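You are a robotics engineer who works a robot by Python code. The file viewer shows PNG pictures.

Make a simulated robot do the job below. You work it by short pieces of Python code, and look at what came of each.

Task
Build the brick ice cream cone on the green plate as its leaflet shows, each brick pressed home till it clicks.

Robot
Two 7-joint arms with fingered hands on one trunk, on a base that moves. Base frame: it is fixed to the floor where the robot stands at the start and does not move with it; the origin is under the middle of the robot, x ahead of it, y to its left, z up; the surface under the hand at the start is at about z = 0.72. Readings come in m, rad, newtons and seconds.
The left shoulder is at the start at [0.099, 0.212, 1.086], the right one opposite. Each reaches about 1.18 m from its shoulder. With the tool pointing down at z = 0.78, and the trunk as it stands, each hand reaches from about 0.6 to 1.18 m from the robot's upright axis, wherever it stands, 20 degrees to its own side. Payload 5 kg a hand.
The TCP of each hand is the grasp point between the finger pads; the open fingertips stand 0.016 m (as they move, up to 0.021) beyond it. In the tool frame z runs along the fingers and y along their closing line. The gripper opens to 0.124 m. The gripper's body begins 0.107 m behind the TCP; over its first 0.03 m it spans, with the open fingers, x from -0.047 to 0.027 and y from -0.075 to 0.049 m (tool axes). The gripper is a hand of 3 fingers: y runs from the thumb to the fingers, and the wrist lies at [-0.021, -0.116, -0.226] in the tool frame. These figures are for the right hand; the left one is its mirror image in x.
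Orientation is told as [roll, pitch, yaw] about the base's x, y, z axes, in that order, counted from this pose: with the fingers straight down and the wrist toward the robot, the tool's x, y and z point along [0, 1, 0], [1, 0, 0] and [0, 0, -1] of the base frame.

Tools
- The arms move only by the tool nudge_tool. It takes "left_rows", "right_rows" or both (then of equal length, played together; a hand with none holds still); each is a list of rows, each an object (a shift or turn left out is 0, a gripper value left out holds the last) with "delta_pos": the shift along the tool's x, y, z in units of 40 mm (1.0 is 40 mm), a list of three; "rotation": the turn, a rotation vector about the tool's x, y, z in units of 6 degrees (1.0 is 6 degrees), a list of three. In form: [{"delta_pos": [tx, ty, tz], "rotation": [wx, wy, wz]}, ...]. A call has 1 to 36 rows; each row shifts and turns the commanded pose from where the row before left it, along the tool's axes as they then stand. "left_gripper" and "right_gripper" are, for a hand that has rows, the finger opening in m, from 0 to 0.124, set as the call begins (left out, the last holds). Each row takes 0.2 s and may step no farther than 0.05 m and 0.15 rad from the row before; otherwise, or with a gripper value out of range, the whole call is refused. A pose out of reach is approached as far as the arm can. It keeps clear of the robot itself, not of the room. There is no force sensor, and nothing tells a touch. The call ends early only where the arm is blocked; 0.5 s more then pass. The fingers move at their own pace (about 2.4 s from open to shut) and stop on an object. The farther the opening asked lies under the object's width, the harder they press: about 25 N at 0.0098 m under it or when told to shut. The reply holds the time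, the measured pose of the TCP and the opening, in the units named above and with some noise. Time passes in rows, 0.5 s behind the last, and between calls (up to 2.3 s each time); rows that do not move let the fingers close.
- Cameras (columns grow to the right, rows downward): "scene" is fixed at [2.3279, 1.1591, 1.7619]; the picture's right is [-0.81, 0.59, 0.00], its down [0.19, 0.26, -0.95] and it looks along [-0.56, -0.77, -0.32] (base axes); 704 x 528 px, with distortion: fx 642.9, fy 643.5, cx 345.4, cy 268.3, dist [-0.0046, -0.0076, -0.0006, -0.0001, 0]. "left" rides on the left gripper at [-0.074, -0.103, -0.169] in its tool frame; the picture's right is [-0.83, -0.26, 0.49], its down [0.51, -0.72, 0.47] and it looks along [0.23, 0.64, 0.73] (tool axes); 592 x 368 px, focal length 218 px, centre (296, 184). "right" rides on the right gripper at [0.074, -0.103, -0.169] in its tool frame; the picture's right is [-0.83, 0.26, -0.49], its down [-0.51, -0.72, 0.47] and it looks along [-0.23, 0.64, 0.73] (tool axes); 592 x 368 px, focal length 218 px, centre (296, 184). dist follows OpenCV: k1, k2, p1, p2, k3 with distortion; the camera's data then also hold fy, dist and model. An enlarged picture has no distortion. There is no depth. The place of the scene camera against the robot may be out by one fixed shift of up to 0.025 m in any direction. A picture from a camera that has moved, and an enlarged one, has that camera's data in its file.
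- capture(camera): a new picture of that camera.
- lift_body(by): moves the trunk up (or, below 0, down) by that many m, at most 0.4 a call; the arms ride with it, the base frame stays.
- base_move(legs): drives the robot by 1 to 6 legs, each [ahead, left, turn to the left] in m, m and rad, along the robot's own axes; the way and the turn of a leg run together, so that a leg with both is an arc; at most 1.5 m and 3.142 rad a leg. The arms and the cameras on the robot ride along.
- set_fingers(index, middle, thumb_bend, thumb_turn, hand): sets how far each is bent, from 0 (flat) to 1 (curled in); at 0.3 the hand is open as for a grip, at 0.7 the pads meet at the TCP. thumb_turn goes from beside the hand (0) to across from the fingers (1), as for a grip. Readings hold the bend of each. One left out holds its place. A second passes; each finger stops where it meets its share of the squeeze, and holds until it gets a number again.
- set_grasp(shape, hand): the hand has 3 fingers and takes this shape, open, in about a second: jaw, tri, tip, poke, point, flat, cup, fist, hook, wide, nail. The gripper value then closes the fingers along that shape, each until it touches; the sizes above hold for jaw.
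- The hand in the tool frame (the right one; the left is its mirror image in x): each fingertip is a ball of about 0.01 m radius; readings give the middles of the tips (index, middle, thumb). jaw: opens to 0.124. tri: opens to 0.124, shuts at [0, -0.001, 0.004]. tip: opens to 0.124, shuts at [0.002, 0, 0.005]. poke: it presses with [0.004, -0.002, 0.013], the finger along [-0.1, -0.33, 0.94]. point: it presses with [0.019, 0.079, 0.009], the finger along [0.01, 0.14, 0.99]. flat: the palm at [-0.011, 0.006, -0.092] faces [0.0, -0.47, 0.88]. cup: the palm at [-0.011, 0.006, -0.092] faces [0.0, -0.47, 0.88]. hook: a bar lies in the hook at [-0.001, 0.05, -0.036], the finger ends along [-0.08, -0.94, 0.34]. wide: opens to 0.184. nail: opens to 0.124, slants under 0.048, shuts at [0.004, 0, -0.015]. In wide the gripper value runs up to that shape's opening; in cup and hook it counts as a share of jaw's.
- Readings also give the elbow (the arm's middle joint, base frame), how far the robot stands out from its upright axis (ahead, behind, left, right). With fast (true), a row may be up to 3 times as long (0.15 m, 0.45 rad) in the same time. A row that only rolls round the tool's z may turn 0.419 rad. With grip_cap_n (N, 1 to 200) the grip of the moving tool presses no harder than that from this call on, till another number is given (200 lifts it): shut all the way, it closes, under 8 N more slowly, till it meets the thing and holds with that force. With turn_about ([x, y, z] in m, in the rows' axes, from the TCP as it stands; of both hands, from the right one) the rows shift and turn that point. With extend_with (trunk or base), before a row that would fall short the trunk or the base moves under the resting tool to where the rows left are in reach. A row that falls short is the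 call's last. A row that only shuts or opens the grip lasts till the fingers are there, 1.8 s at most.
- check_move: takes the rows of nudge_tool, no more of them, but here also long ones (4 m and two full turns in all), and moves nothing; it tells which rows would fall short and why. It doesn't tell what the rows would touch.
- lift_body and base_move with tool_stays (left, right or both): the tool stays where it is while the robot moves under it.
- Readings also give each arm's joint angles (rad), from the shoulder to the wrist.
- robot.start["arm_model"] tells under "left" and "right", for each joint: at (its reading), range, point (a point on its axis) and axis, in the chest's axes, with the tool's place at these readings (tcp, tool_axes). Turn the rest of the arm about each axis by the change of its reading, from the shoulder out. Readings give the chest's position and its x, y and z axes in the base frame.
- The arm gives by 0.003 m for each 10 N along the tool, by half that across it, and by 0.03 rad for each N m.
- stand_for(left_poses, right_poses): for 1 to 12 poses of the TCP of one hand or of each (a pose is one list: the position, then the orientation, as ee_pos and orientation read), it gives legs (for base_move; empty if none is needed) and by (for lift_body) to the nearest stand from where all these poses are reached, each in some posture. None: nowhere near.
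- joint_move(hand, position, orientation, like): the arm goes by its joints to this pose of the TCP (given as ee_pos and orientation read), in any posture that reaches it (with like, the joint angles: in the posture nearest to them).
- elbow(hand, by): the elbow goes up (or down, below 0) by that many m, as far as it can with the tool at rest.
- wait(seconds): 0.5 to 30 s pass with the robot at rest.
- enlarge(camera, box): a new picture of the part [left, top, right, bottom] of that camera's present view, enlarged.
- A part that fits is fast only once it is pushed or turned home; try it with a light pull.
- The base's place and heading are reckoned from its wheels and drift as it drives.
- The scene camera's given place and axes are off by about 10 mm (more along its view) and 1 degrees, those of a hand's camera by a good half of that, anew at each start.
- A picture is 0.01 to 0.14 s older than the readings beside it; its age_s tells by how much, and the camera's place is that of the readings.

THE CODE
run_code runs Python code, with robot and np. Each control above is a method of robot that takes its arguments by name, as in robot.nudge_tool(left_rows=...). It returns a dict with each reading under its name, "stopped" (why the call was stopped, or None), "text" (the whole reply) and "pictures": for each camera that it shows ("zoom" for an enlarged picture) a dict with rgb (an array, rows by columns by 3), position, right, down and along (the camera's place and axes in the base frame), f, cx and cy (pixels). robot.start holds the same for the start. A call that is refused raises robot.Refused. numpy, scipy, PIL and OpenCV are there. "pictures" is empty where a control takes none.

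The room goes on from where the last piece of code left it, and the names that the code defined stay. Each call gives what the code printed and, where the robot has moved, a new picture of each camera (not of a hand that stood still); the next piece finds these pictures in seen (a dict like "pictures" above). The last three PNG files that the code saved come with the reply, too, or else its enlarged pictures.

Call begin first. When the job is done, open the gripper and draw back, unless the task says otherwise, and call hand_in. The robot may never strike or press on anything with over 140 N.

Request:
begin()

```text
The code runs in /workdir/runs/start0.
time: 0.0
left_ee_pos: [0.7048, 0.2133, 0.9972]
left_orientation: [0.001, 0.0, 0.001]
left_opening: 0.1235
left_shape: jaw
left_bend: [0.3, 0.3, 0.3, 0.97]
left_fingertips: [[-0.0095, 0.0709, 0.0034], [0.0161, 0.0708, 0.0053], [0.0, -0.072, 0.0017]]
left_joint angles: [1.614, 0.674, -0.456, 2.133, 0.84, -2.011, 0.759]
left_elbow: [0.4352, 0.4974, 0.9012]
right_ee_pos: [0.6058, -0.2673, 0.9533]
right_orientation: [0.0, 0.0, 0.0]
right_opening: 0.1236
right_shape: jaw
right_bend: [0.3, 0.3, 0.3, 0.97]
right_fingertips: [[0.0091, 0.0711, 0.0035], [-0.0157, 0.0719, 0.0052], [0.0004, -0.0719, 0.0024]]
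right_joint angles: [1.534, 1.1, -0.534, 2.384, -2.058, 1.738, -2.183]
right_elbow: [0.3017, -0.632, 0.9655]
trunk travel left (down, up): [-0.275, 0.288]
robot x, y, heading: [-0.0016, 0.0004, 0.001]
stands out: [0.8, 0.297, 0.591, 0.723]
chest position: [0.0822, -0.0012, 1.098]
chest axes: [[0.8074, 0.0, -0.59], [0.0, 1.0, 0.0], [0.59, 0.0, 0.8074]]
at 0 s; pictures: scene, right, left
```

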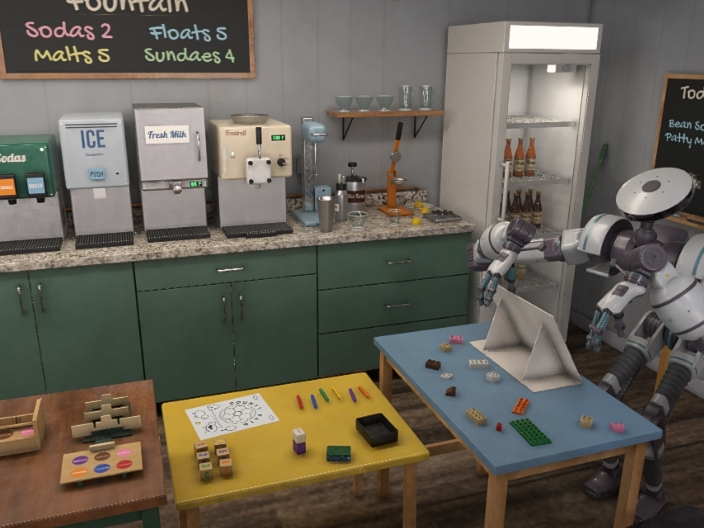

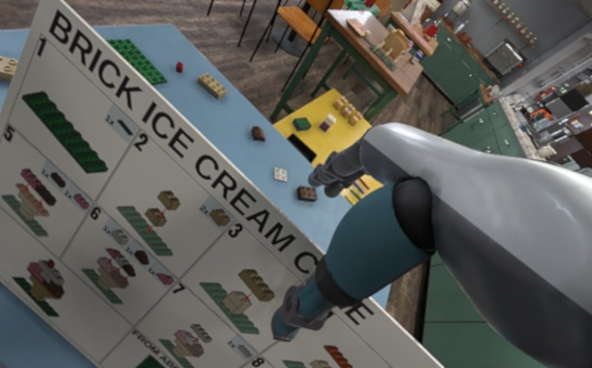

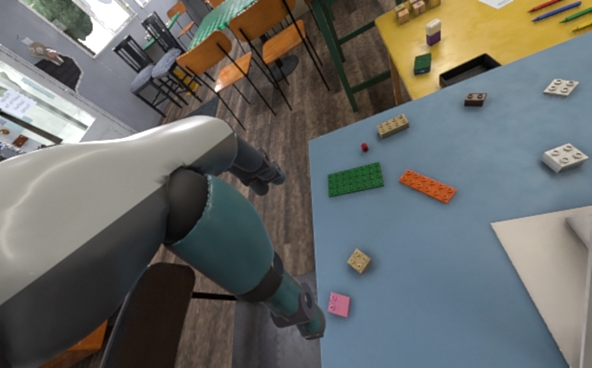

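```python
import json
print(robot.start.keys())
for k,v in robot.start.items():
    if k not in('pictures','text'): print(k, v)
for c,p in robot.start['pictures'].items():
    print(c,{k:(v if k!='rgb' else v.shape) for k,v in p.items()})
from PIL import Image
def save(p,name):
    Image.fromarray(np.asarray(p['rgb']).astype(np.uint8)).save(name)
r=robot.enlarge(camera='scene',box=[370,280,670,505]); save(r['pictures']['zoom'],'a.png')
print({k:(v if k!='rgb' else v.shape) for k,v in r['pictures']['zoom'].items()})
r=robot.enlarge(camera='right',box=[0,0,300,186]); save(r['pictures']['zoom'],'b.png')
r=robot.enlarge(camera='right',box=[0,150,350,368]); save(r['pictures']['zoom'],'c.png')
```

```text
dict_keys(['stopped', 'text', 'time', 'left_ee_pos', 'left_orientation', 'left_opening', 'left_shape', 'left_bend', 'left_fingertips', 'left_joint angles', 'left_elbow', 'right_ee_pos', 'right_orientation', 'right_opening', 'right_shape', 'right_bend', 'right_fingertips', 'right_joint angles', 'right_elbow', 'trunk travel left (down, up)', 'robot x, y, heading', 'stands out', 'chest position', 'chest axes', 'pictures', 'arm_model'])
stopped None
time 0.0
left_ee_pos [0.7048, 0.2133, 0.9972]
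left_orientation [0.001, 0.0, 0.001]
left_opening 0.1235
left_shape jaw
left_bend [0.3, 0.3, 0.3, 0.97]
left_fingertips [[-0.0095, 0.0709, 0.0034], [0.0161, 0.0708, 0.0053], [0.0, -0.072, 0.0017]]
left_joint angles [1.614, 0.674, -0.456, 2.133, 0.84, -2.011, 0.759]
left_elbow [0.4352, 0.4974, 0.9012]
right_ee_pos [0.6058, -0.2673, 0.9533]
right_orientation [0.0, 0.0, 0.0]
right_opening 0.1236
right_shape jaw
right_bend [0.3, 0.3, 0.3, 0.97]
right_fingertips [[0.0091, 0.0711, 0.0035], [-0.0157, 0.0719, 0.0052], [0.0004, -0.0719, 0.0024]]
right_joint angles [1.534, 1.1, -0.534, 2.384, -2.058, 1.738, -2.183]
right_elbow [0.3017, -0.632, 0.9655]
trunk travel left (down, up) [-0.275, 0.288]
robot x, y, heading [-0.0016, 0.0004, 0.001]
stands out [0.8, 0.297, 0.591, 0.723]
chest position [0.0822, -0.0012, 1.098]
chest axes [[0.8074, 0.0, -0.59], [0.0, 1.0, 0.0], [0.59, 0.0, 0.8074]]
arm_model {'left': {'at': [1.61426, 0.67335, -0.45588, 2.13244, 0.8402, -2.0101, 0.75992], 'range': [[-1.15192, 2.96706], [-0.40143, 2.56563], [-2.56563, 2.56563], [0.03491, 2.51327], [-2.86234, 2.86234], [-2.00713, 2.00713], [-3.00197, 3.00197]], 'point': [[0.02, 0.1279, 0.0], [0.02, 0.2117, 0.0], [0.1321, 0.3012, 0.0049], [0.4021, 0.4977, 0.0489], [0.3997, 0.4219, 0.1735], [0.3345, 0.2347, 0.399], [0.3872, 0.2347, 0.3831]], 'axis': [[0.0, -1.0, 0.0], [-0.0435, 0.0, 0.9991], [-0.781, -0.6236, -0.034], [0.5785, -0.7019, -0.4155], [0.2169, 0.6235, -0.7512], [-0.1996, -0.7249, -0.6593], [-0.9571, 0.0, 0.2898]], 'slides': [False, False, False, False, False, False, False], 'tcp': [0.5611, 0.2134, 0.2853], 'tool_axes': [[0.0, 1.0, 0.0], [0.8074, 0.0, 0.59], [0.59, 0.0, -0.8074]]}, 'right': {'at': [1.53362, 1.09991, -0.5339, 2.38429, -2.05774, 1.73905, -2.18428], 'range': [[-1.15192, 2.96706], [-0.40143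, 2.56563], [-2.56563, 2.56563], [0.03491, 2.51327], [-2.86234, 2.86234], [-2.00713, 2.00713], [-3.00197, 3.00197]], 'point': [[0.02, -0.128, 0.0], [0.02, -0.2117, 0.0], [0.0851, -0.3396, -0.0024], [0.2543, -0.6298, 0.0222], [0.2787, -0.5318, 0.1274], [0.2798, -0.2898, 0.3051], [0.3325, -0.2897, 0.2892]], 'axis': [[0.0, -1.0, 0.0], [-0.0371, 0.0, -0.9993], [0.4533, -0.8912, -0.0168], [-0.7478, -0.3905, 0.537], [0.0039, 0.8062, 0.5917], [-0.2368, 0.5756, -0.7827], [0.9572, 0.0001, -0.2895]], 'slides': [False, False, False, False, False, False, False], 'tcp': [0.5064, -0.2684, 0.1914], 'tool_axes': [[-0.0001, 1.0, -0.0001], [0.8073, 0.0001, 0.5902], [0.5902, 0.0, -0.8073]]}}
scene {'position': array([2.3279, 1.1591, 1.7619]), 'right': array([-0.8083,  0.5887,  0.    ]), 'down': array([ 0.1861,  0.2555, -0.9487]), 'along': array([-0.5585, -0.7669, -0.3161]), 'f': 642.9, 'cx': 345.4, 'cy': 268.3, 'fy': 643.5, 'dist': array([-0.0046, -0.0076, -0.0006, -0.0001,  0.    ]), 'model': 'radial', 'age_s': 0.044, 'rgb': (528, 704, 3)}
right {'position': array([ 0.5007, -0.1961,  1.123 ]), 'right': array([ 0.2617, -0.8311,  0.4908]), 'down': array([-0.7221, -0.506 , -0.4717]), 'along': array([ 0.6404, -0.2309, -0.7325]), 'f': 217.6, 'cx': 296.0, 'cy': 184.0, 'age_s': 0.047, 'rgb': (368, 592, 3)}
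left {'position': array([0.6009, 0.1389, 1.1675]), 'right': array([-0.2613, -0.8301, -0.4925]), 'down': array([-0.7223,  0.5066, -0.4708]), 'along': array([ 0.6403,  0.2327, -0.732 ]), 'f': 217.6, 'cx': 296.0, 'cy': 184.0, 'age_s': 0.023, 'rgb': (368, 592, 3)}
{'position': array([2.3279, 1.1591, 1.7619]), 'right': array([-0.8083,  0.5887,  0.    ]), 'down': array([ 0.1861,  0.2555, -0.9487]), 'along': array([-0.5585, -0.7669, -0.3161]), 'f': 1494.4, 'cx': -55.3, 'cy': -27.4, 'age_s': 0.044, 'rgb': (525, 704, 3)}
at 0 s; pictures: a.png, b.png, c.png
```

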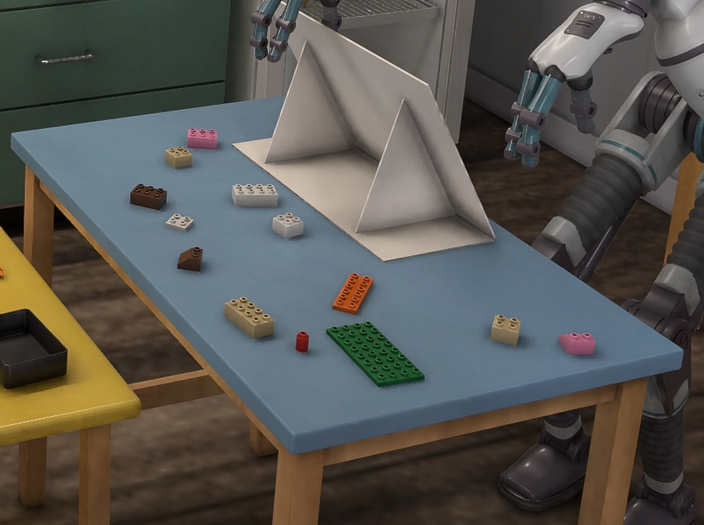

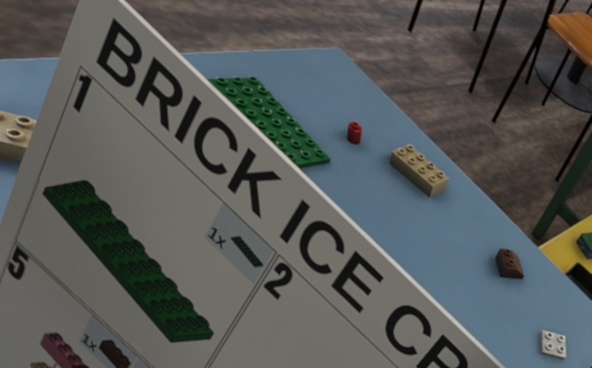

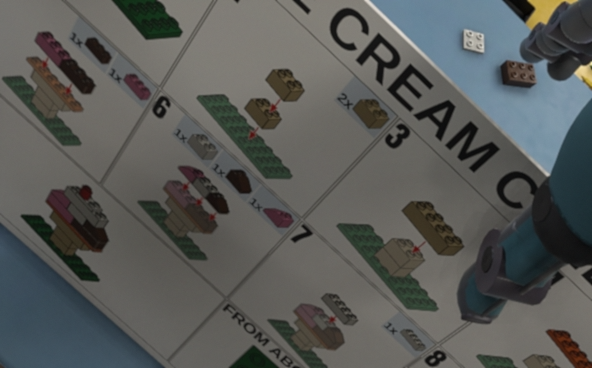

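```python
from scipy.spatial.transform import Rotation as Rot
import cv2
R0=np.array([[0,1,0],[1,0,0],[0,0,-1.]]).T  # columns = tool axes in base
def ori2R(o): return Rot.from_euler('xyz',o).as_matrix()@R0
def R2ori(R): return Rot.from_matrix(R@R0.T).as_euler('xyz')
def ray(p,u,v):
    fy=p.get('fy',p['f'])
    x=(u-p['cx'])/p['f']; y=(v-p['cy'])/fy
    if 'dist' in p:
        K=np.array([[p['f'],0,p['cx']],[0,fy,p['cy']],[0,0,1]])
        x,y=cv2.undistortPoints(np.array([[[u,v]]],float),K,np.array(p['dist']))[0,0]
    d=np.array(p['along'])+x*np.array(p['right'])+y*np.array(p['down'])
    return np.array(p['position']),d/np.linalg.norm(d)
def hit(p,u,v,z):
    o,d=ray(p,u,v); return o+d*(z-o[2])/d[2]
def proj(p,X):
    X=np.atleast_2d(X)-np.array(p['position'])
    a=X@np.array(p['along'])
    return np.stack([p['cx']+p['f']*(X@np.array(p['right']))/a,p['cy']+p.get('fy',p['f'])*(X@np.array(p['down']))/a],1)
def tri(obs):
    A=np.zeros((3,3));b=np.zeros(3)
    rs=[ray(*o) for o in obs]
    for o,d in rs:
        M=np.eye(3)-np.outer(d,d);A+=M;b+=M@o
    X=np.linalg.solve(A,b)
    return X,[float(np.linalg.norm(np.cross(X-o,d))) for o,d in rs]
S=robot.start['pictures']
np.set_printoptions(precision=4,suppress=True)
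print('red',tri([(S['scene'],499,426),(S['left'],364,147),(S['right'],180,67)]))
print('tan24',tri([(S['scene'],476,413),(S['left'],393,123),(S['right'],212,83)]))
print('white22',tri([(S['scene'],447,374),(S['left'],561,87),(S['right'],281,174)]))
for n,(u,v) in dict(c1=(374,339),c2=(496,472),c3=(661,429),l1=(470,341),l2=(534,391),l3=(581,382),green=(530,431),tan22=(586,422),pink=(617,427),orange=(521,405),pink23=(456,339),tan22b=(446,347),br23=(433,364),wh24=(478,363),wh22=(492,376),brsl=(451,391)).items():
    print(n,hit(S['scene'],u,v,0.72))
print('leaf top corner',tri([(S['scene'],553,316),(S['right'],53,-5)]))
```

```text
red (array([0.9839, 0.0761, 0.7151]), [0.008489469168120373, 0.0006518603465306215, 0.008191468525492292])
tan24 (array([ 0.9921, -0.0084,  0.7236]), [0.009102868028667981, 0.003874940918772682, 0.005436941236425256])
white22 (array([ 0.8605, -0.2698,  0.7079]), [0.012779533977030924, 0.003766513954071331, 0.010351096096923506])
c1 [ 0.9052 -0.6072  0.72  ]
c2 [1.1641 0.2339 0.72  ]
c3 [0.6164 0.3818 0.72  ]
l1 [ 0.6195 -0.3763  0.72  ]
l2 [0.7347 0.0166 0.72  ]
l3 [0.5582 0.0707 0.72  ]
green [0.935 0.161 0.72 ]
tan22 [0.7608 0.2286 0.72  ]
pink [0.7108 0.2991 0.72  ]
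orange [0.8393 0.0494 0.72  ]
pink23 [ 0.6497 -0.4209  0.72  ]
tan22b [ 0.7314 -0.3922  0.72  ]
br23 [ 0.8674 -0.3188  0.72  ]
wh24 [ 0.7327 -0.2301  0.72  ]
wh22 [ 0.7668 -0.1344  0.72  ]
brsl [ 0.9534 -0.1432  0.72  ]
leaf top corner (array([0.6743, 0.011 , 0.967 ]), [0.0032512006603845336, 0.003251200660384342])
at 0 s; pictures: none, as the robot has not moved
```

```python
r=robot.enlarge(camera='scene',box=[450,220,630,400]); save(r['pictures']['zoom'],'a.png')
Z=r['pictures']['zoom']
print(Z['rgb'].shape)
print(proj(S['scene'],[[0.6058-0.072,-0.2673,0.951],[0.6058+0.071,-0.2673,0.95],[0.7048+.071,0.2133,0.994]]))
```

```text
(525, 704, 3)
[[512.2446 287.7162]
 [485.3872 296.1996]
 [589.878  337.7413]]
at 0 s; pictures: a.png
```

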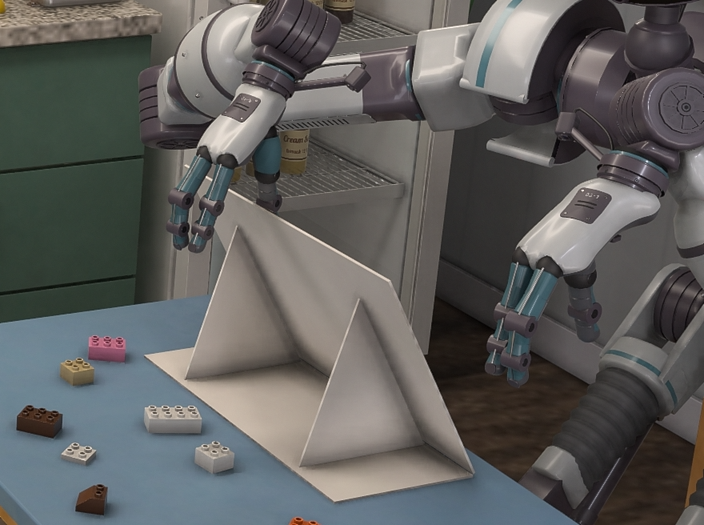

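```python
ST=dict(robot.start)
def upd(r):
    for k,v in r.items():
        if k!='pictures': ST[k]=v
    return r
def pose(h): return np.array(ST[h+'_ee_pos']),ori2R(ST[h+'_orientation'])
def mkrows(p0,Ra,p1,Rb,step=0.03,rstep=0.1,n=None):
    p0=np.array(p0,float);p1=np.array(p1,float)
    rv=Rot.from_matrix(Ra.T@Rb).as_rotvec()
    if n is None: n=max(1,int(np.ceil(np.linalg.norm(p1-p0)/step-1e-6)),int(np.ceil(np.linalg.norm(rv)/rstep-1e-6)))
    rows=[];R=Ra.copy()
    for i in range(n):
        d=R.T@(p1-p0)/n
        rows.append({'delta_pos':[float(x) for x in d/0.04],'rotation':[float(x) for x in rv/n/np.radians(6)]})
        R=R@Rot.from_rotvec(rv/n).as_matrix()
    return rows
def show(h):
    print(h,'pos',np.array(ST[h+'_ee_pos']),'ori',np.degrees(ST[h+'_orientation']).round(1),'open',ST[h+'_opening'],'t',ST['time'],'stop',ST.get('stopped'))
def nudge(h,rows,grip=None,**kw):
    r=None
    for i in range(0,len(rows),36):
        a={h+'_rows':rows[i:i+36]}
        if grip is not None and i==0: a[h+'_gripper']=grip
        r=upd(robot.nudge_tool(**a,**kw))
        if r['stopped']: print('STOPPED',r['stopped']);break
    return r
def goto(h,p,R=None,step=0.03,rstep=0.1,grip=None,quiet=False,**kw):
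    p0,Ra=pose(h)
    if R is None:R=Ra
    r=nudge(h,mkrows(p0,Ra,p,R,step,rstep),grip,**kw)
    if not quiet: show(h)
    return r
def check(h,p,R=None):
    p0,Ra=pose(h)
    if R is None:R=Ra
    r=robot.check_move(**{h+'_rows':mkrows(p0,Ra,p,R,0.045,0.14)[:36]})
    return r['text']
r=goto('right',pose('right')[0]+[0,0,0.14],step=0.02)
print(r['text'])
```

```text
right pos [ 0.6044 -0.2686  1.0952] ori [0. 0. 0.] open 0.1236 t 2.0 stop None
time: 2.0
left_ee_pos: [0.7055, 0.2135, 0.9976]
left_orientation: [0.001, 0.0, 0.001]
left_opening: 0.1235
left_shape: jaw
left_bend: [0.3, 0.3, 0.3, 0.97]
left_fingertips: [[-0.0095, 0.0709, 0.0034], [0.0161, 0.0708, 0.0053], [0.0, -0.072, 0.0017]]
left_joint angles: [1.62, 0.672, -0.456, 2.131, 0.841, -2.014, 0.759]
left_elbow: [0.4377, 0.4958, 0.9005]
right_ee_pos: [0.6044, -0.2686, 1.0952]
right_orientation: [0.0, 0.0, 0.0]
right_opening: 0.1236
right_shape: jaw
right_bend: [0.3, 0.3, 0.3, 0.97]
right_fingertips: [[0.0091, 0.0711, 0.0035], [-0.0157, 0.0719, 0.0052], [0.0004, -0.0719, 0.0024]]
right_joint angles: [2.066, 1.108, -0.778, 2.255, -1.784, 1.82, -2.155]
right_elbow: [0.3372, -0.63, 1.0803]
right joints allow a turn about the tool's z of: [1.047, -0.698]
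trunk travel left (down, up): [-0.275, 0.288]
robot x, y, heading: [-0.0015, 0.0004, 0.001]
stands out: [0.8, 0.297, 0.591, 0.721]
chest position: [0.0826, 0.0008, 1.0966]
chest axes: [[0.8066, 0.0, -0.591], [0.0, 1.0, 0.0001], [0.591, -0.0001, 0.8066]]
at 2 s; pictures: scene, right
```

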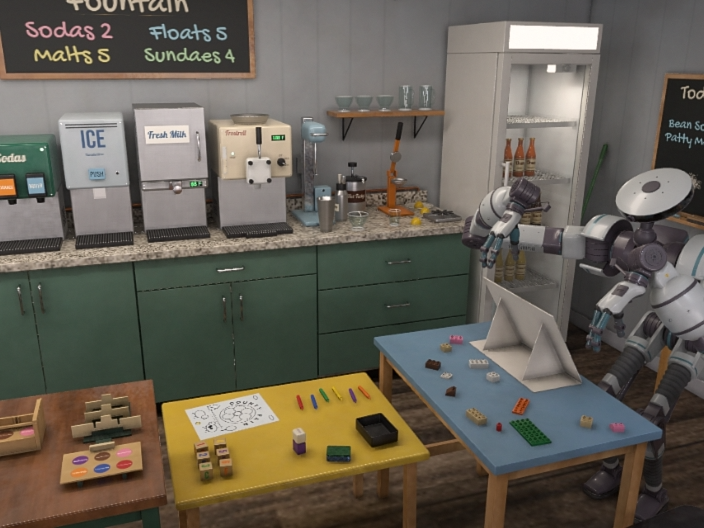

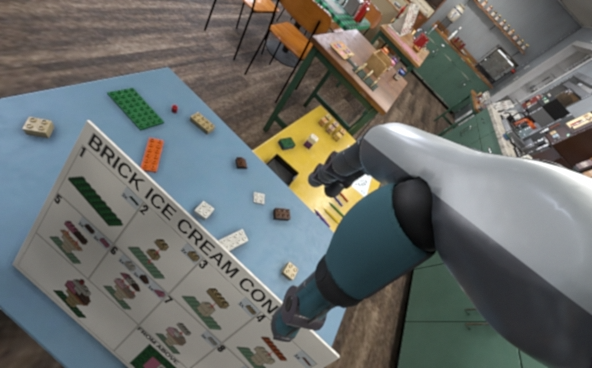

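```python
print(check('right',[0.40,-0.25,1.08]))
print(check('right',[0.42,-0.25,1.08],ori2R([0,-0.3,0])))
```

```text
right hand would fall short: row 4, 5 (row 4: joint 4 at its end (1 is at the shoulder); short by 0.041 m and 0.0 rad; the last pose is in reach with the trunk moved by -0.1 m; with extend_with the robot looks for a place from which the rows are in reach)
right fingertips at the last pose, as now bent (base frame): [[0.471, -0.241, 1.075], [0.472, -0.266, 1.074], [0.328, -0.25, 1.077]]
right hand would fall short: row 3, 4, 5 (row 3: joint 4 at its end (1 is at the shoulder); short by 0.029 m and 0.052 rad; the last pose is in reach with the trunk moved by -0.15 m; with extend_with the robot looks for a place from which the rows are in reach)
right fingertips at the last pose, as now bent (base frame): [[0.489, -0.241, 1.096], [0.49, -0.266, 1.095], [0.352, -0.25, 1.055]]
at 2 s; pictures: scene
```

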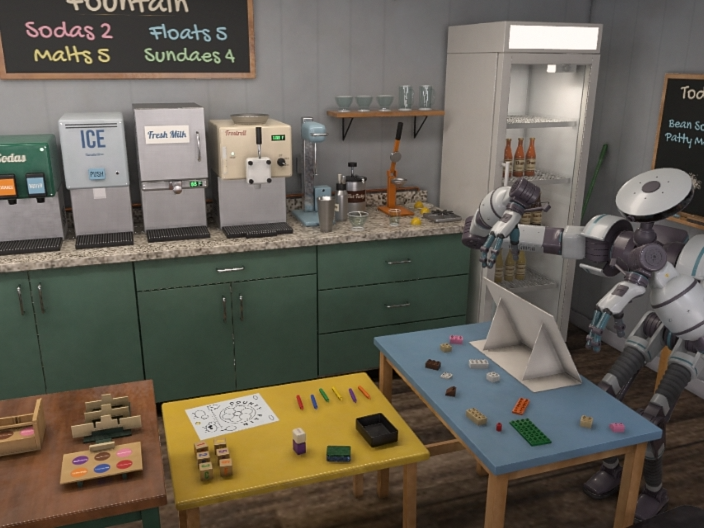

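```python
print(check('right',[0.50,-0.30,1.06]))
r=goto('right',[0.50,-0.30,1.06])
r=robot.enlarge(camera='scene',box=[504,150,704,528]); save(r['pictures']['zoom'],'a.png')
```

```text
every row is in reach
right fingertips at the last pose, as now bent (base frame): [[0.571, -0.291, 1.055], [0.572, -0.316, 1.054], [0.428, -0.3, 1.057]]
right pos [ 0.5006 -0.2994  1.0587] ori [0. 0. 0.] open 0.1236 t 3.9 stop None
at 4 s; pictures: scene, right, a.png
```

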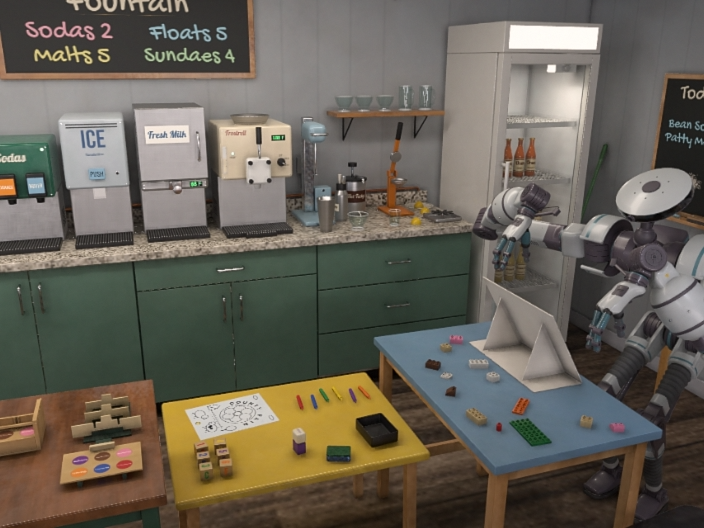

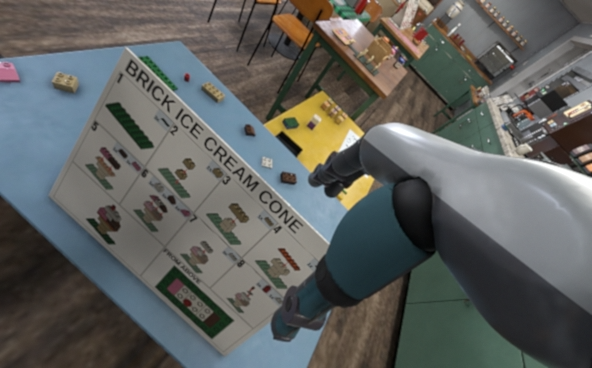

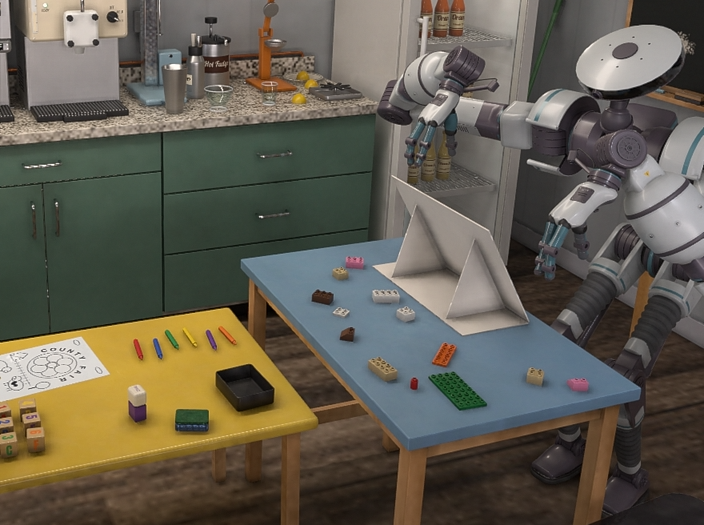

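```python
P=seen['right']; print({k:v for k,v in P.items() if k!='rgb'})
Pp=dict(P); Pp['position']=np.array(P['position'])+np.array([0.6044-0.5006,-0.2686+0.2994,1.0952-1.0587])
TL=tri([(P,125,47),(Pp,88,120)]);BL=tri([(P,51,197),(Pp,13,265)]);print(TL,BL)
BLp=hit(P,51,197,0.722);BRp=hit(P,222,355,0.722);print(BLp,BRp,np.linalg.norm(BLp-BRp))
ex=(BRp-BLp);W=np.linalg.norm(ex);ex/=W
# TL: on the ray, in plane perpendicular to ex through BL
o,d=ray(P,125,47);t=((BLp-o)@ex)/(d@ex);TLp=o+t*d;print(TLp,np.linalg.norm(TLp-BLp))
ey=BLp-TLp;H=np.linalg.norm(ey);ey/=H
def rect(p,O,ex,ey,w,h,ppm):
    uu,vv=np.meshgrid(np.arange(int(w*ppm))/ppm,np.arange(int(h*ppm))/ppm)
    X=O+uu[...,None]*ex+vv[...,None]*ey
    q=proj(p,X.reshape(-1,3)).reshape(uu.shape+(2,)).astype(np.float32)
    return cv2.remap(np.asarray(p['rgb']).astype(np.uint8),q[...,0],q[...,1],cv2.INTER_CUBIC)
def zoom_region(cam,p,X,margin=3):
    q=proj(p,X); h,w=p['rgb'].shape[:2]
    box=[max(0,q[:,0].min()-margin),max(0,q[:,1].min()-margin),min(w,q[:,0].max()+margin),min(h,q[:,1].max()+margin)]
    return robot.enlarge(camera=cam,box=[int(round(b)) for b in box])['pictures']['zoom']
def leaf(cam,p,u0,v0,u1,v1,ppm):
    O=TLp+ex*u0*W+ey*v0*H;w=(u1-u0)*W;h=(v1-v0)*H
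    z=zoom_region(cam,p,np.array([O,O+ex*w,O+ey*h,O+ex*w+ey*h]))
    return rect(z,O,ex,ey,w,h,ppm)
def bright(im,g=1.7): return np.clip(im.astype(float)*g,0,255).astype(np.uint8)
im=leaf('right',P,0,0,1,1,2500);Image.fromarray(bright(im)).save('a.png')
```

```text
{'position': array([ 0.3973, -0.2272,  1.2282]), 'right': array([ 0.2611, -0.8309,  0.4914]), 'down': array([-0.721 , -0.5063, -0.473 ]), 'along': array([ 0.6418, -0.2309, -0.7313]), 'f': 217.6, 'cx': 296.0, 'cy': 184.0, 'age_s': 0.028}
(array([ 0.6587, -0.0101,  0.9876]), [0.00035436154059922216, 0.0003543615405991715]) (array([0.5134, 0.0323, 0.7262]), [0.0015447132995528162, 0.001544713299552762])
[0.5148 0.0328 0.722 ] [ 0.3919 -0.3652  0.722 ] 0.41655352717615224
[ 0.6571 -0.0111  0.9891] 0.30580650057673037
at 4 s; pictures: a.png
```

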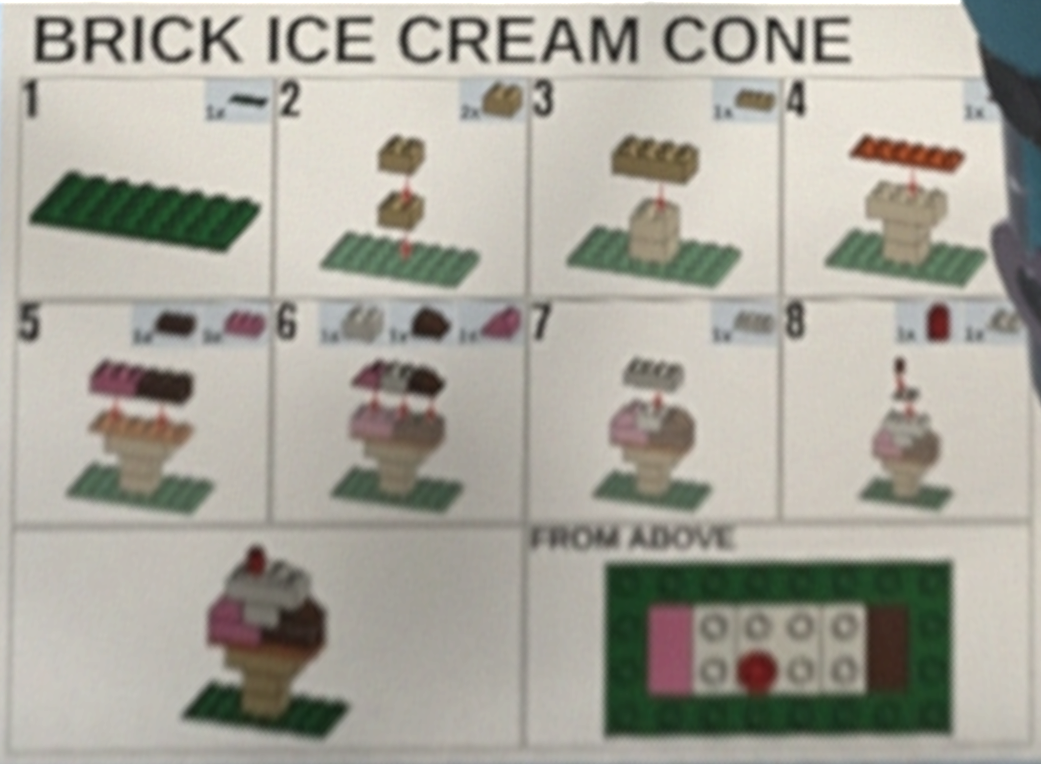

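```python
def panel(i,j,ppm=6500,cam='right',p=None):
    p=p or P
    u0=0.015+0.245*j; v0=0.10+0.29*i
    return bright(leaf(cam,p,u0,v0,u0+0.25,v0+0.3,ppm))
def hs(ims):
    h=min(i.shape[0] for i in ims); return np.hstack([i[:h] for i in ims])
def vs(ims):
    w=min(i.shape[1] for i in ims); return np.vstack([i[:,:w] for i in ims])
Image.fromarray(vs([hs([panel(0,0),panel(0,1)]),hs([panel(0,2),panel(0,3)])])).save('a.png')
Image.fromarray(vs([hs([panel(1,0),panel(1,1)]),hs([panel(1,2),panel(1,3)])])).save('b.png')
Image.fromarray(hs([bright(leaf('right',P,0.13,0.68,0.38,0.99,6500)),bright(leaf('right',P,0.55,0.68,0.95,0.99,6500))])).save('c.png')
```

```text
at 4 s; pictures: a.png, b.png, c.png
```

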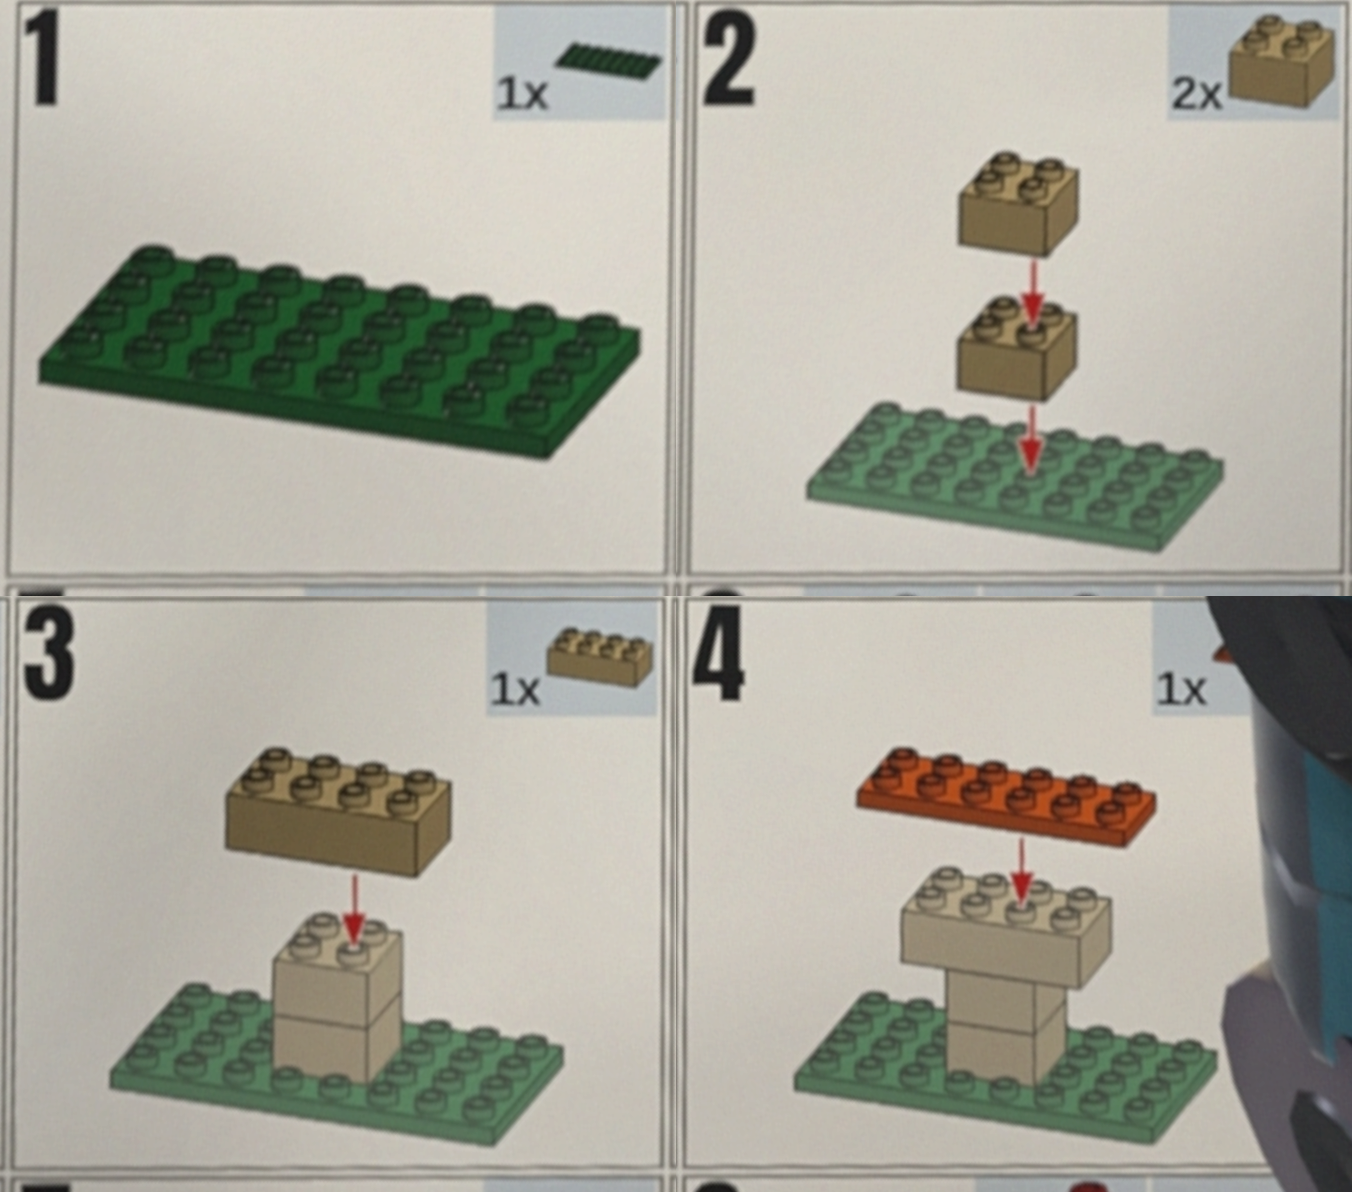

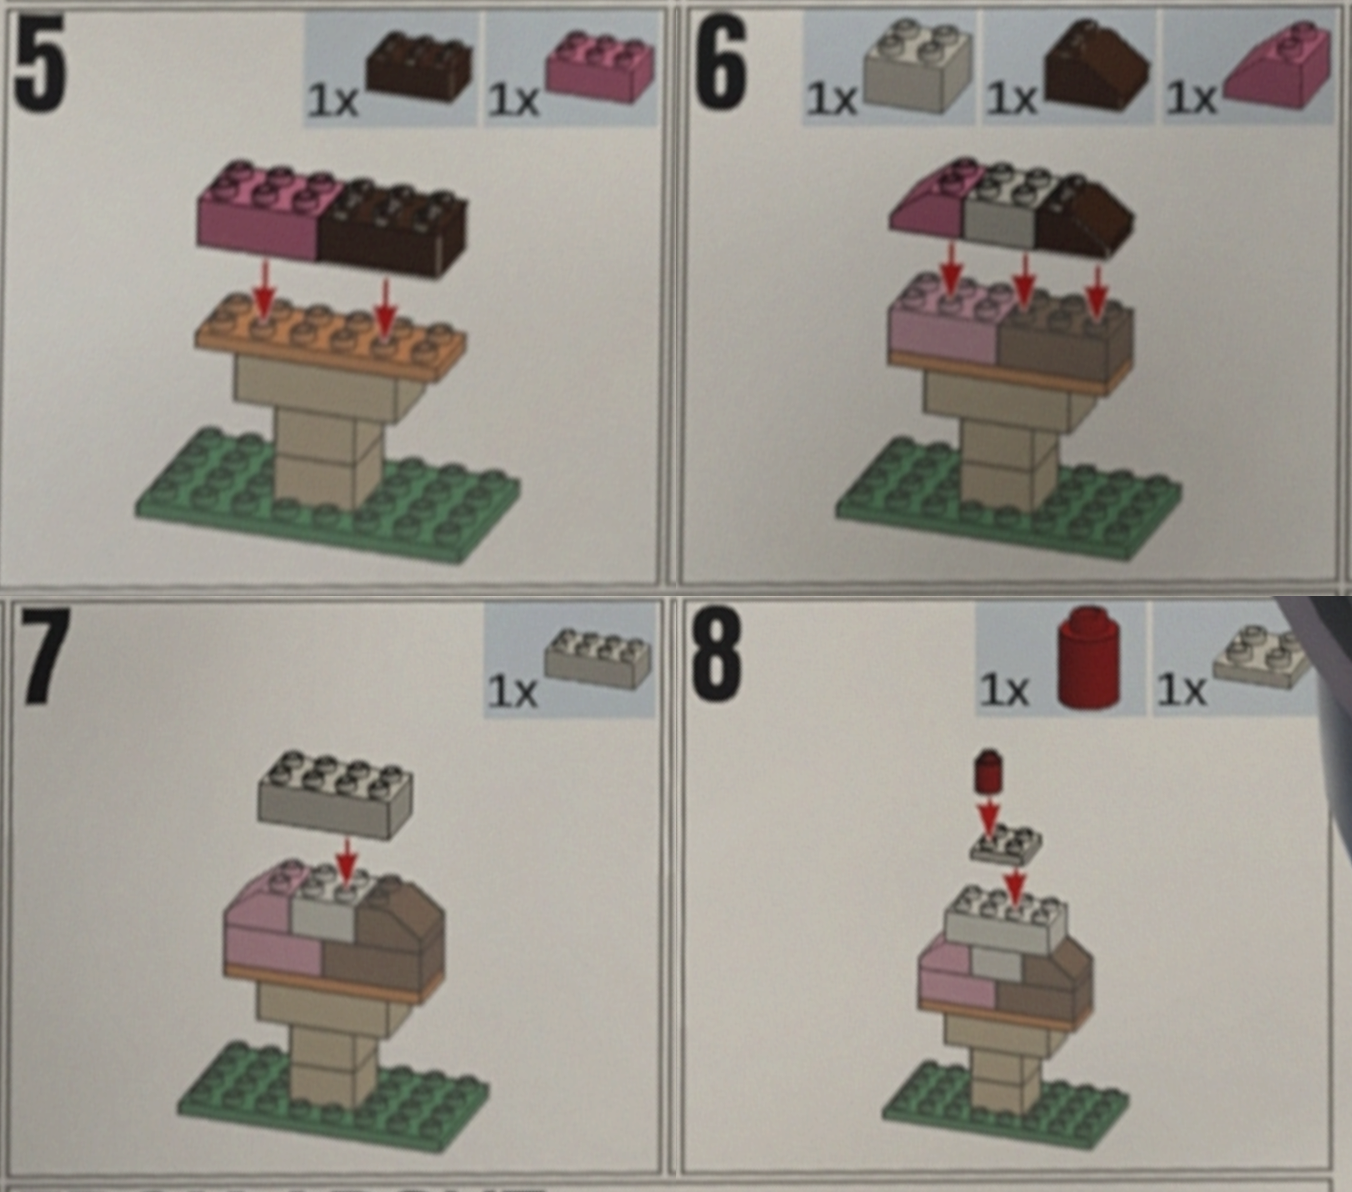

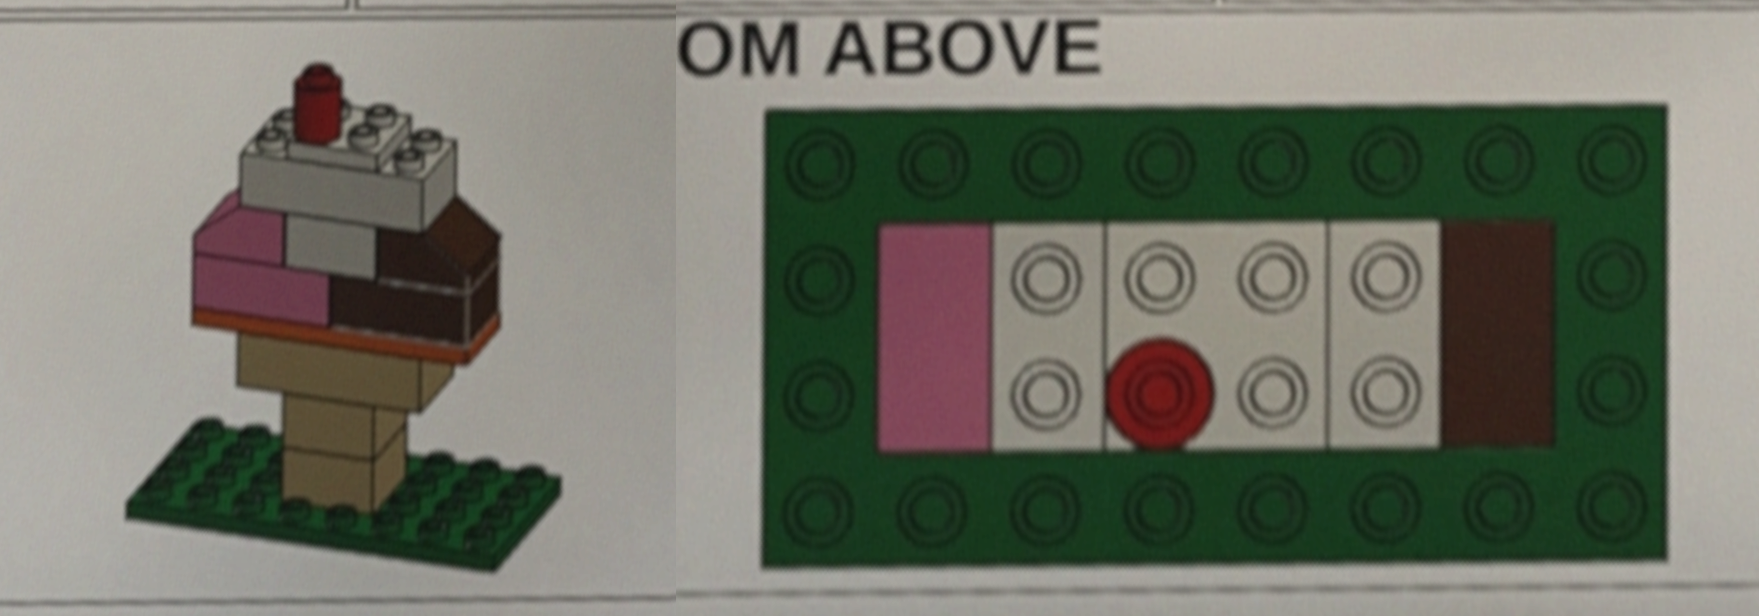

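```python
import time; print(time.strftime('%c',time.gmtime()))
LEAF=dict(TL=TLp,BL=BLp,BR=BRp,TR=TLp+ex*W,ex=ex,ey=ey)
print(LEAF)
r=goto('left',[0.88,0.20,0.86],ori2R([0,0,np.radians(-16)]))
print(r['text'])
P=r['pictures']['left']
def zoom_at(cam,p,X,half=49):
    q=proj(p,X)[0]; h,w=p['rgb'].shape[:2]
    hw=half; hh=half*h/w
    cx=np.clip(q[0],hw,w-hw);cy=np.clip(q[1],hh,h-hh)
    return robot.enlarge(camera=cam,box=[int(round(b)) for b in (cx-hw,cy-hh,cx+hw,cy+hh)])['pictures']['zoom']
Z=zoom_at('left',P,[0.92,0.14,0.725],80);save(Z,'a.png');print({k:v for k,v in Z.items() if k!='rgb'})
```

```text
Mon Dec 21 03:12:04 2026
{'TL': array([ 0.6571, -0.0111,  0.9891]), 'BL': array([0.5148, 0.0328, 0.722 ]), 'BR': array([ 0.3919, -0.3652,  0.722 ]), 'TR': array([ 0.5341, -0.4091,  0.9891]), 'ex': array([-0.2951, -0.9555,  0.    ]), 'ey': array([-0.4652,  0.1437, -0.8735])}
left pos [0.8792 0.2021 0.8604] ori [ -0.1   0.  -16. ] open 0.1237 t 6.1 stop None
time: 6.1
left_ee_pos: [0.8792, 0.2021, 0.8604]
left_orientation: [-0.001, 0.0, -0.279]
left_opening: 0.1237
left_shape: jaw
left_bend: [0.3, 0.3, 0.3, 0.97]
left_fingertips: [[-0.0095, 0.0709, 0.0034], [0.0163, 0.0721, 0.0046], [0.0, -0.072, 0.0017]]
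left_joint angles: [1.634, 0.651, -0.709, 1.653, 0.871, -1.45, 0.367]
left_elbow: [0.4463, 0.4819, 0.8976]
right_ee_pos: [0.4992, -0.3006, 1.0601]
right_orientation: [0.0, 0.0, 0.0]
right_opening: 0.1236
right_shape: jaw
right_bend: [0.3, 0.3, 0.3, 0.97]
right_fingertips: [[0.0091, 0.0711, 0.0035], [-0.0157, 0.0719, 0.0052], [0.0004, -0.0719, 0.0024]]
right_joint angles: [1.96, 1.389, -0.665, 2.489, -1.637, 1.696, -2.115]
right_elbow: [0.2128, -0.6792, 1.0878]
left joints allow a turn about the tool's z of: [2.967, -2.793]
trunk travel left (down, up): [-0.275, 0.288]
robot x, y, heading: [-0.0016, 0.0004, 0.001]
stands out: [0.979, 0.298, 0.581, 0.764]
chest position: [0.0826, -0.0011, 1.0972]
chest axes: [[0.8074, 0.0, -0.59], [0.0, 1.0, -0.0001], [0.59, 0.0001, 0.8074]]
Traceback (most recent call last):
  File "code9", line 7, in <module>
    P=r['pictures']['left']
      ~~~~~~~~~~~~~^^^^^^^^
KeyError: 'left'
at 6 s; pictures: scene, left
```

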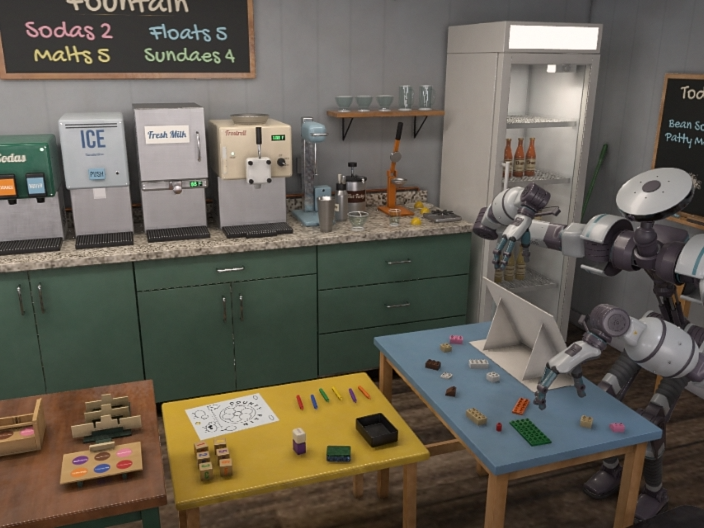

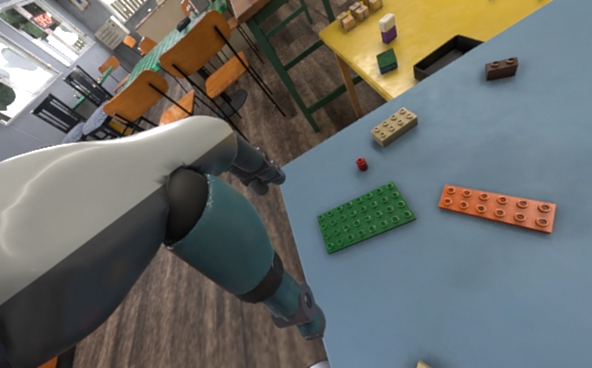

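```python
def cap(cam):
    r=robot.capture(camera=cam); return r['pictures'][cam]
def zoom_at(cam,p,X,half=49):
    q=proj(p,X)[0]; h,w=p['rgb'].shape[:2]
    return zoom_px(cam,q,half,(w,h))
def zoom_px(cam,q,half=49,wh=None):
    w,h=wh or ((704,528) if cam=='scene' else (592,368))
    hw=half; hh=half*h/w
    cx=np.clip(q[0],hw,w-hw);cy=np.clip(q[1],hh,h-hh)
    box=[int(round(b)) for b in (cx-hw,cy-hh,cx+hw,cy+hh)]
    z=robot.enlarge(camera=cam,box=box)['pictures']['zoom']; z['box']=box
    return z
r=robot.capture(camera='left');print(r.keys());print(r['text'])
P=r['pictures']['left']
Z=zoom_px('left',(366,217),60);save(Z,'a.png');print({k:v for k,v in Z.items() if k!='rgb'})
print({k:v for k,v in P.items() if k!='rgb'})
for q in [(317,216),(394,181),(415,217),(329,253)]: print(hit(P,*q,0.724))
for i in range(4):
    z=zoom_px('left',(366,217),60); print(z['position'],z['along'])
```

```text
dict_keys(['stopped', 'text', 'taken', 'pictures'])
taken
{'position': array([0.7595, 0.1581, 1.0315]), 'right': array([-0.4822, -0.7247, -0.4922]), 'down': array([-0.5525,  0.6875, -0.4712]), 'along': array([ 0.6799,  0.0448, -0.7319]), 'f': 1073.6, 'cx': -49.3, 'cy': 21.2, 'age_s': 0.041, 'box': [306, 180, 426, 254]}
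{'position': array([0.7595, 0.1581, 1.0315]), 'right': array([-0.4822, -0.7247, -0.4922]), 'down': array([-0.5525,  0.6875, -0.4712]), 'along': array([ 0.6799,  0.0448, -0.7319]), 'f': 217.6, 'cx': 296.0, 'cy': 184.0, 'age_s': 0.041}
[0.9595 0.1856 0.724 ]
[0.9122 0.0636 0.724 ]
[0.8548 0.0872 0.724 ]
[0.8983 0.2073 0.724 ]
[0.7595 0.1581 1.0315] [ 0.6799  0.0448 -0.7319]
[0.7595 0.1581 1.0315] [ 0.6799  0.0448 -0.7319]
[0.7595 0.1581 1.0315] [ 0.6799  0.0448 -0.7319]
[0.7595 0.1581 1.0315] [ 0.6799  0.0448 -0.7319]
at 6 s; pictures: a.png
```

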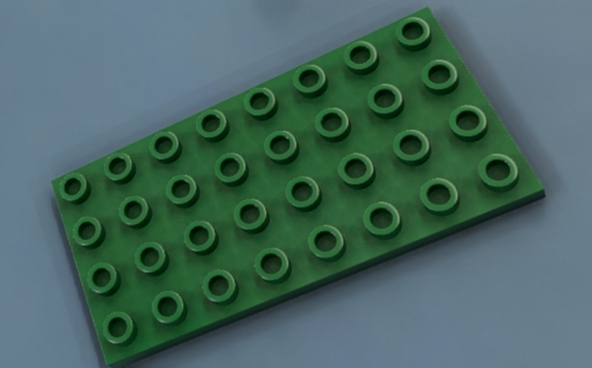

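```python
from scipy.optimize import least_squares
from scipy import ndimage as ndi
def T(p,R):
    M=np.eye(4);M[:3,:3]=R;M[:3,3]=p;return M
def Rz(a): return Rot.from_euler('z',a).as_matrix()
def app(M,X): return np.asarray(X)@M[:3,:3].T+M[:3,3]
def v2T(v): return T(v[:3],Rot.from_rotvec(v[3:6]).as_matrix())
def T2v(M): return np.r_[M[:3,3],Rot.from_matrix(M[:3,:3]).as_rotvec()]
def camT(p):
    R=np.array([p['right'],p['down'],p['along']]).T
    U,_,Vt=np.linalg.svd(R); return T(p['position'],U@Vt)
# plate frame: X to the leaflet's right (about -y), Y away from robot, Z up
U=0.016
pts=np.array([[-3.5,1.5,0],[3.5,1.5,0],[3.5,-1.5,0],[-3.5,-1.5,0]])*U
px=np.array([(73,186),(413,32),(498,170),(118,327)],float)
f=lambda v:(proj(Z,app(v2T(v),pts))-px).ravel()
s=least_squares(f,[0.9,0.135,0.73,0,0,-1.9]);print(s.x,s.fun,np.degrees(Rot.from_rotvec(s.x[3:]).as_euler('xyz')))
M=v2T(s.x)
im=rect(Z,app(M,[-0.072,0.04,0]),M[:3,0],-M[:3,1],0.144,0.08,10000)
Image.fromarray(bright(im,1.5)).save('a.png')
```

```text
[ 0.9029  0.1372  0.735   0.0228  0.0136 -1.9235] [-0.0303  0.366  -0.1496 -0.1879  0.1742  0.2241 -0.0151 -0.3939] [   0.092     1.2912 -110.215 ]
at 6 s; pictures: a.png
```

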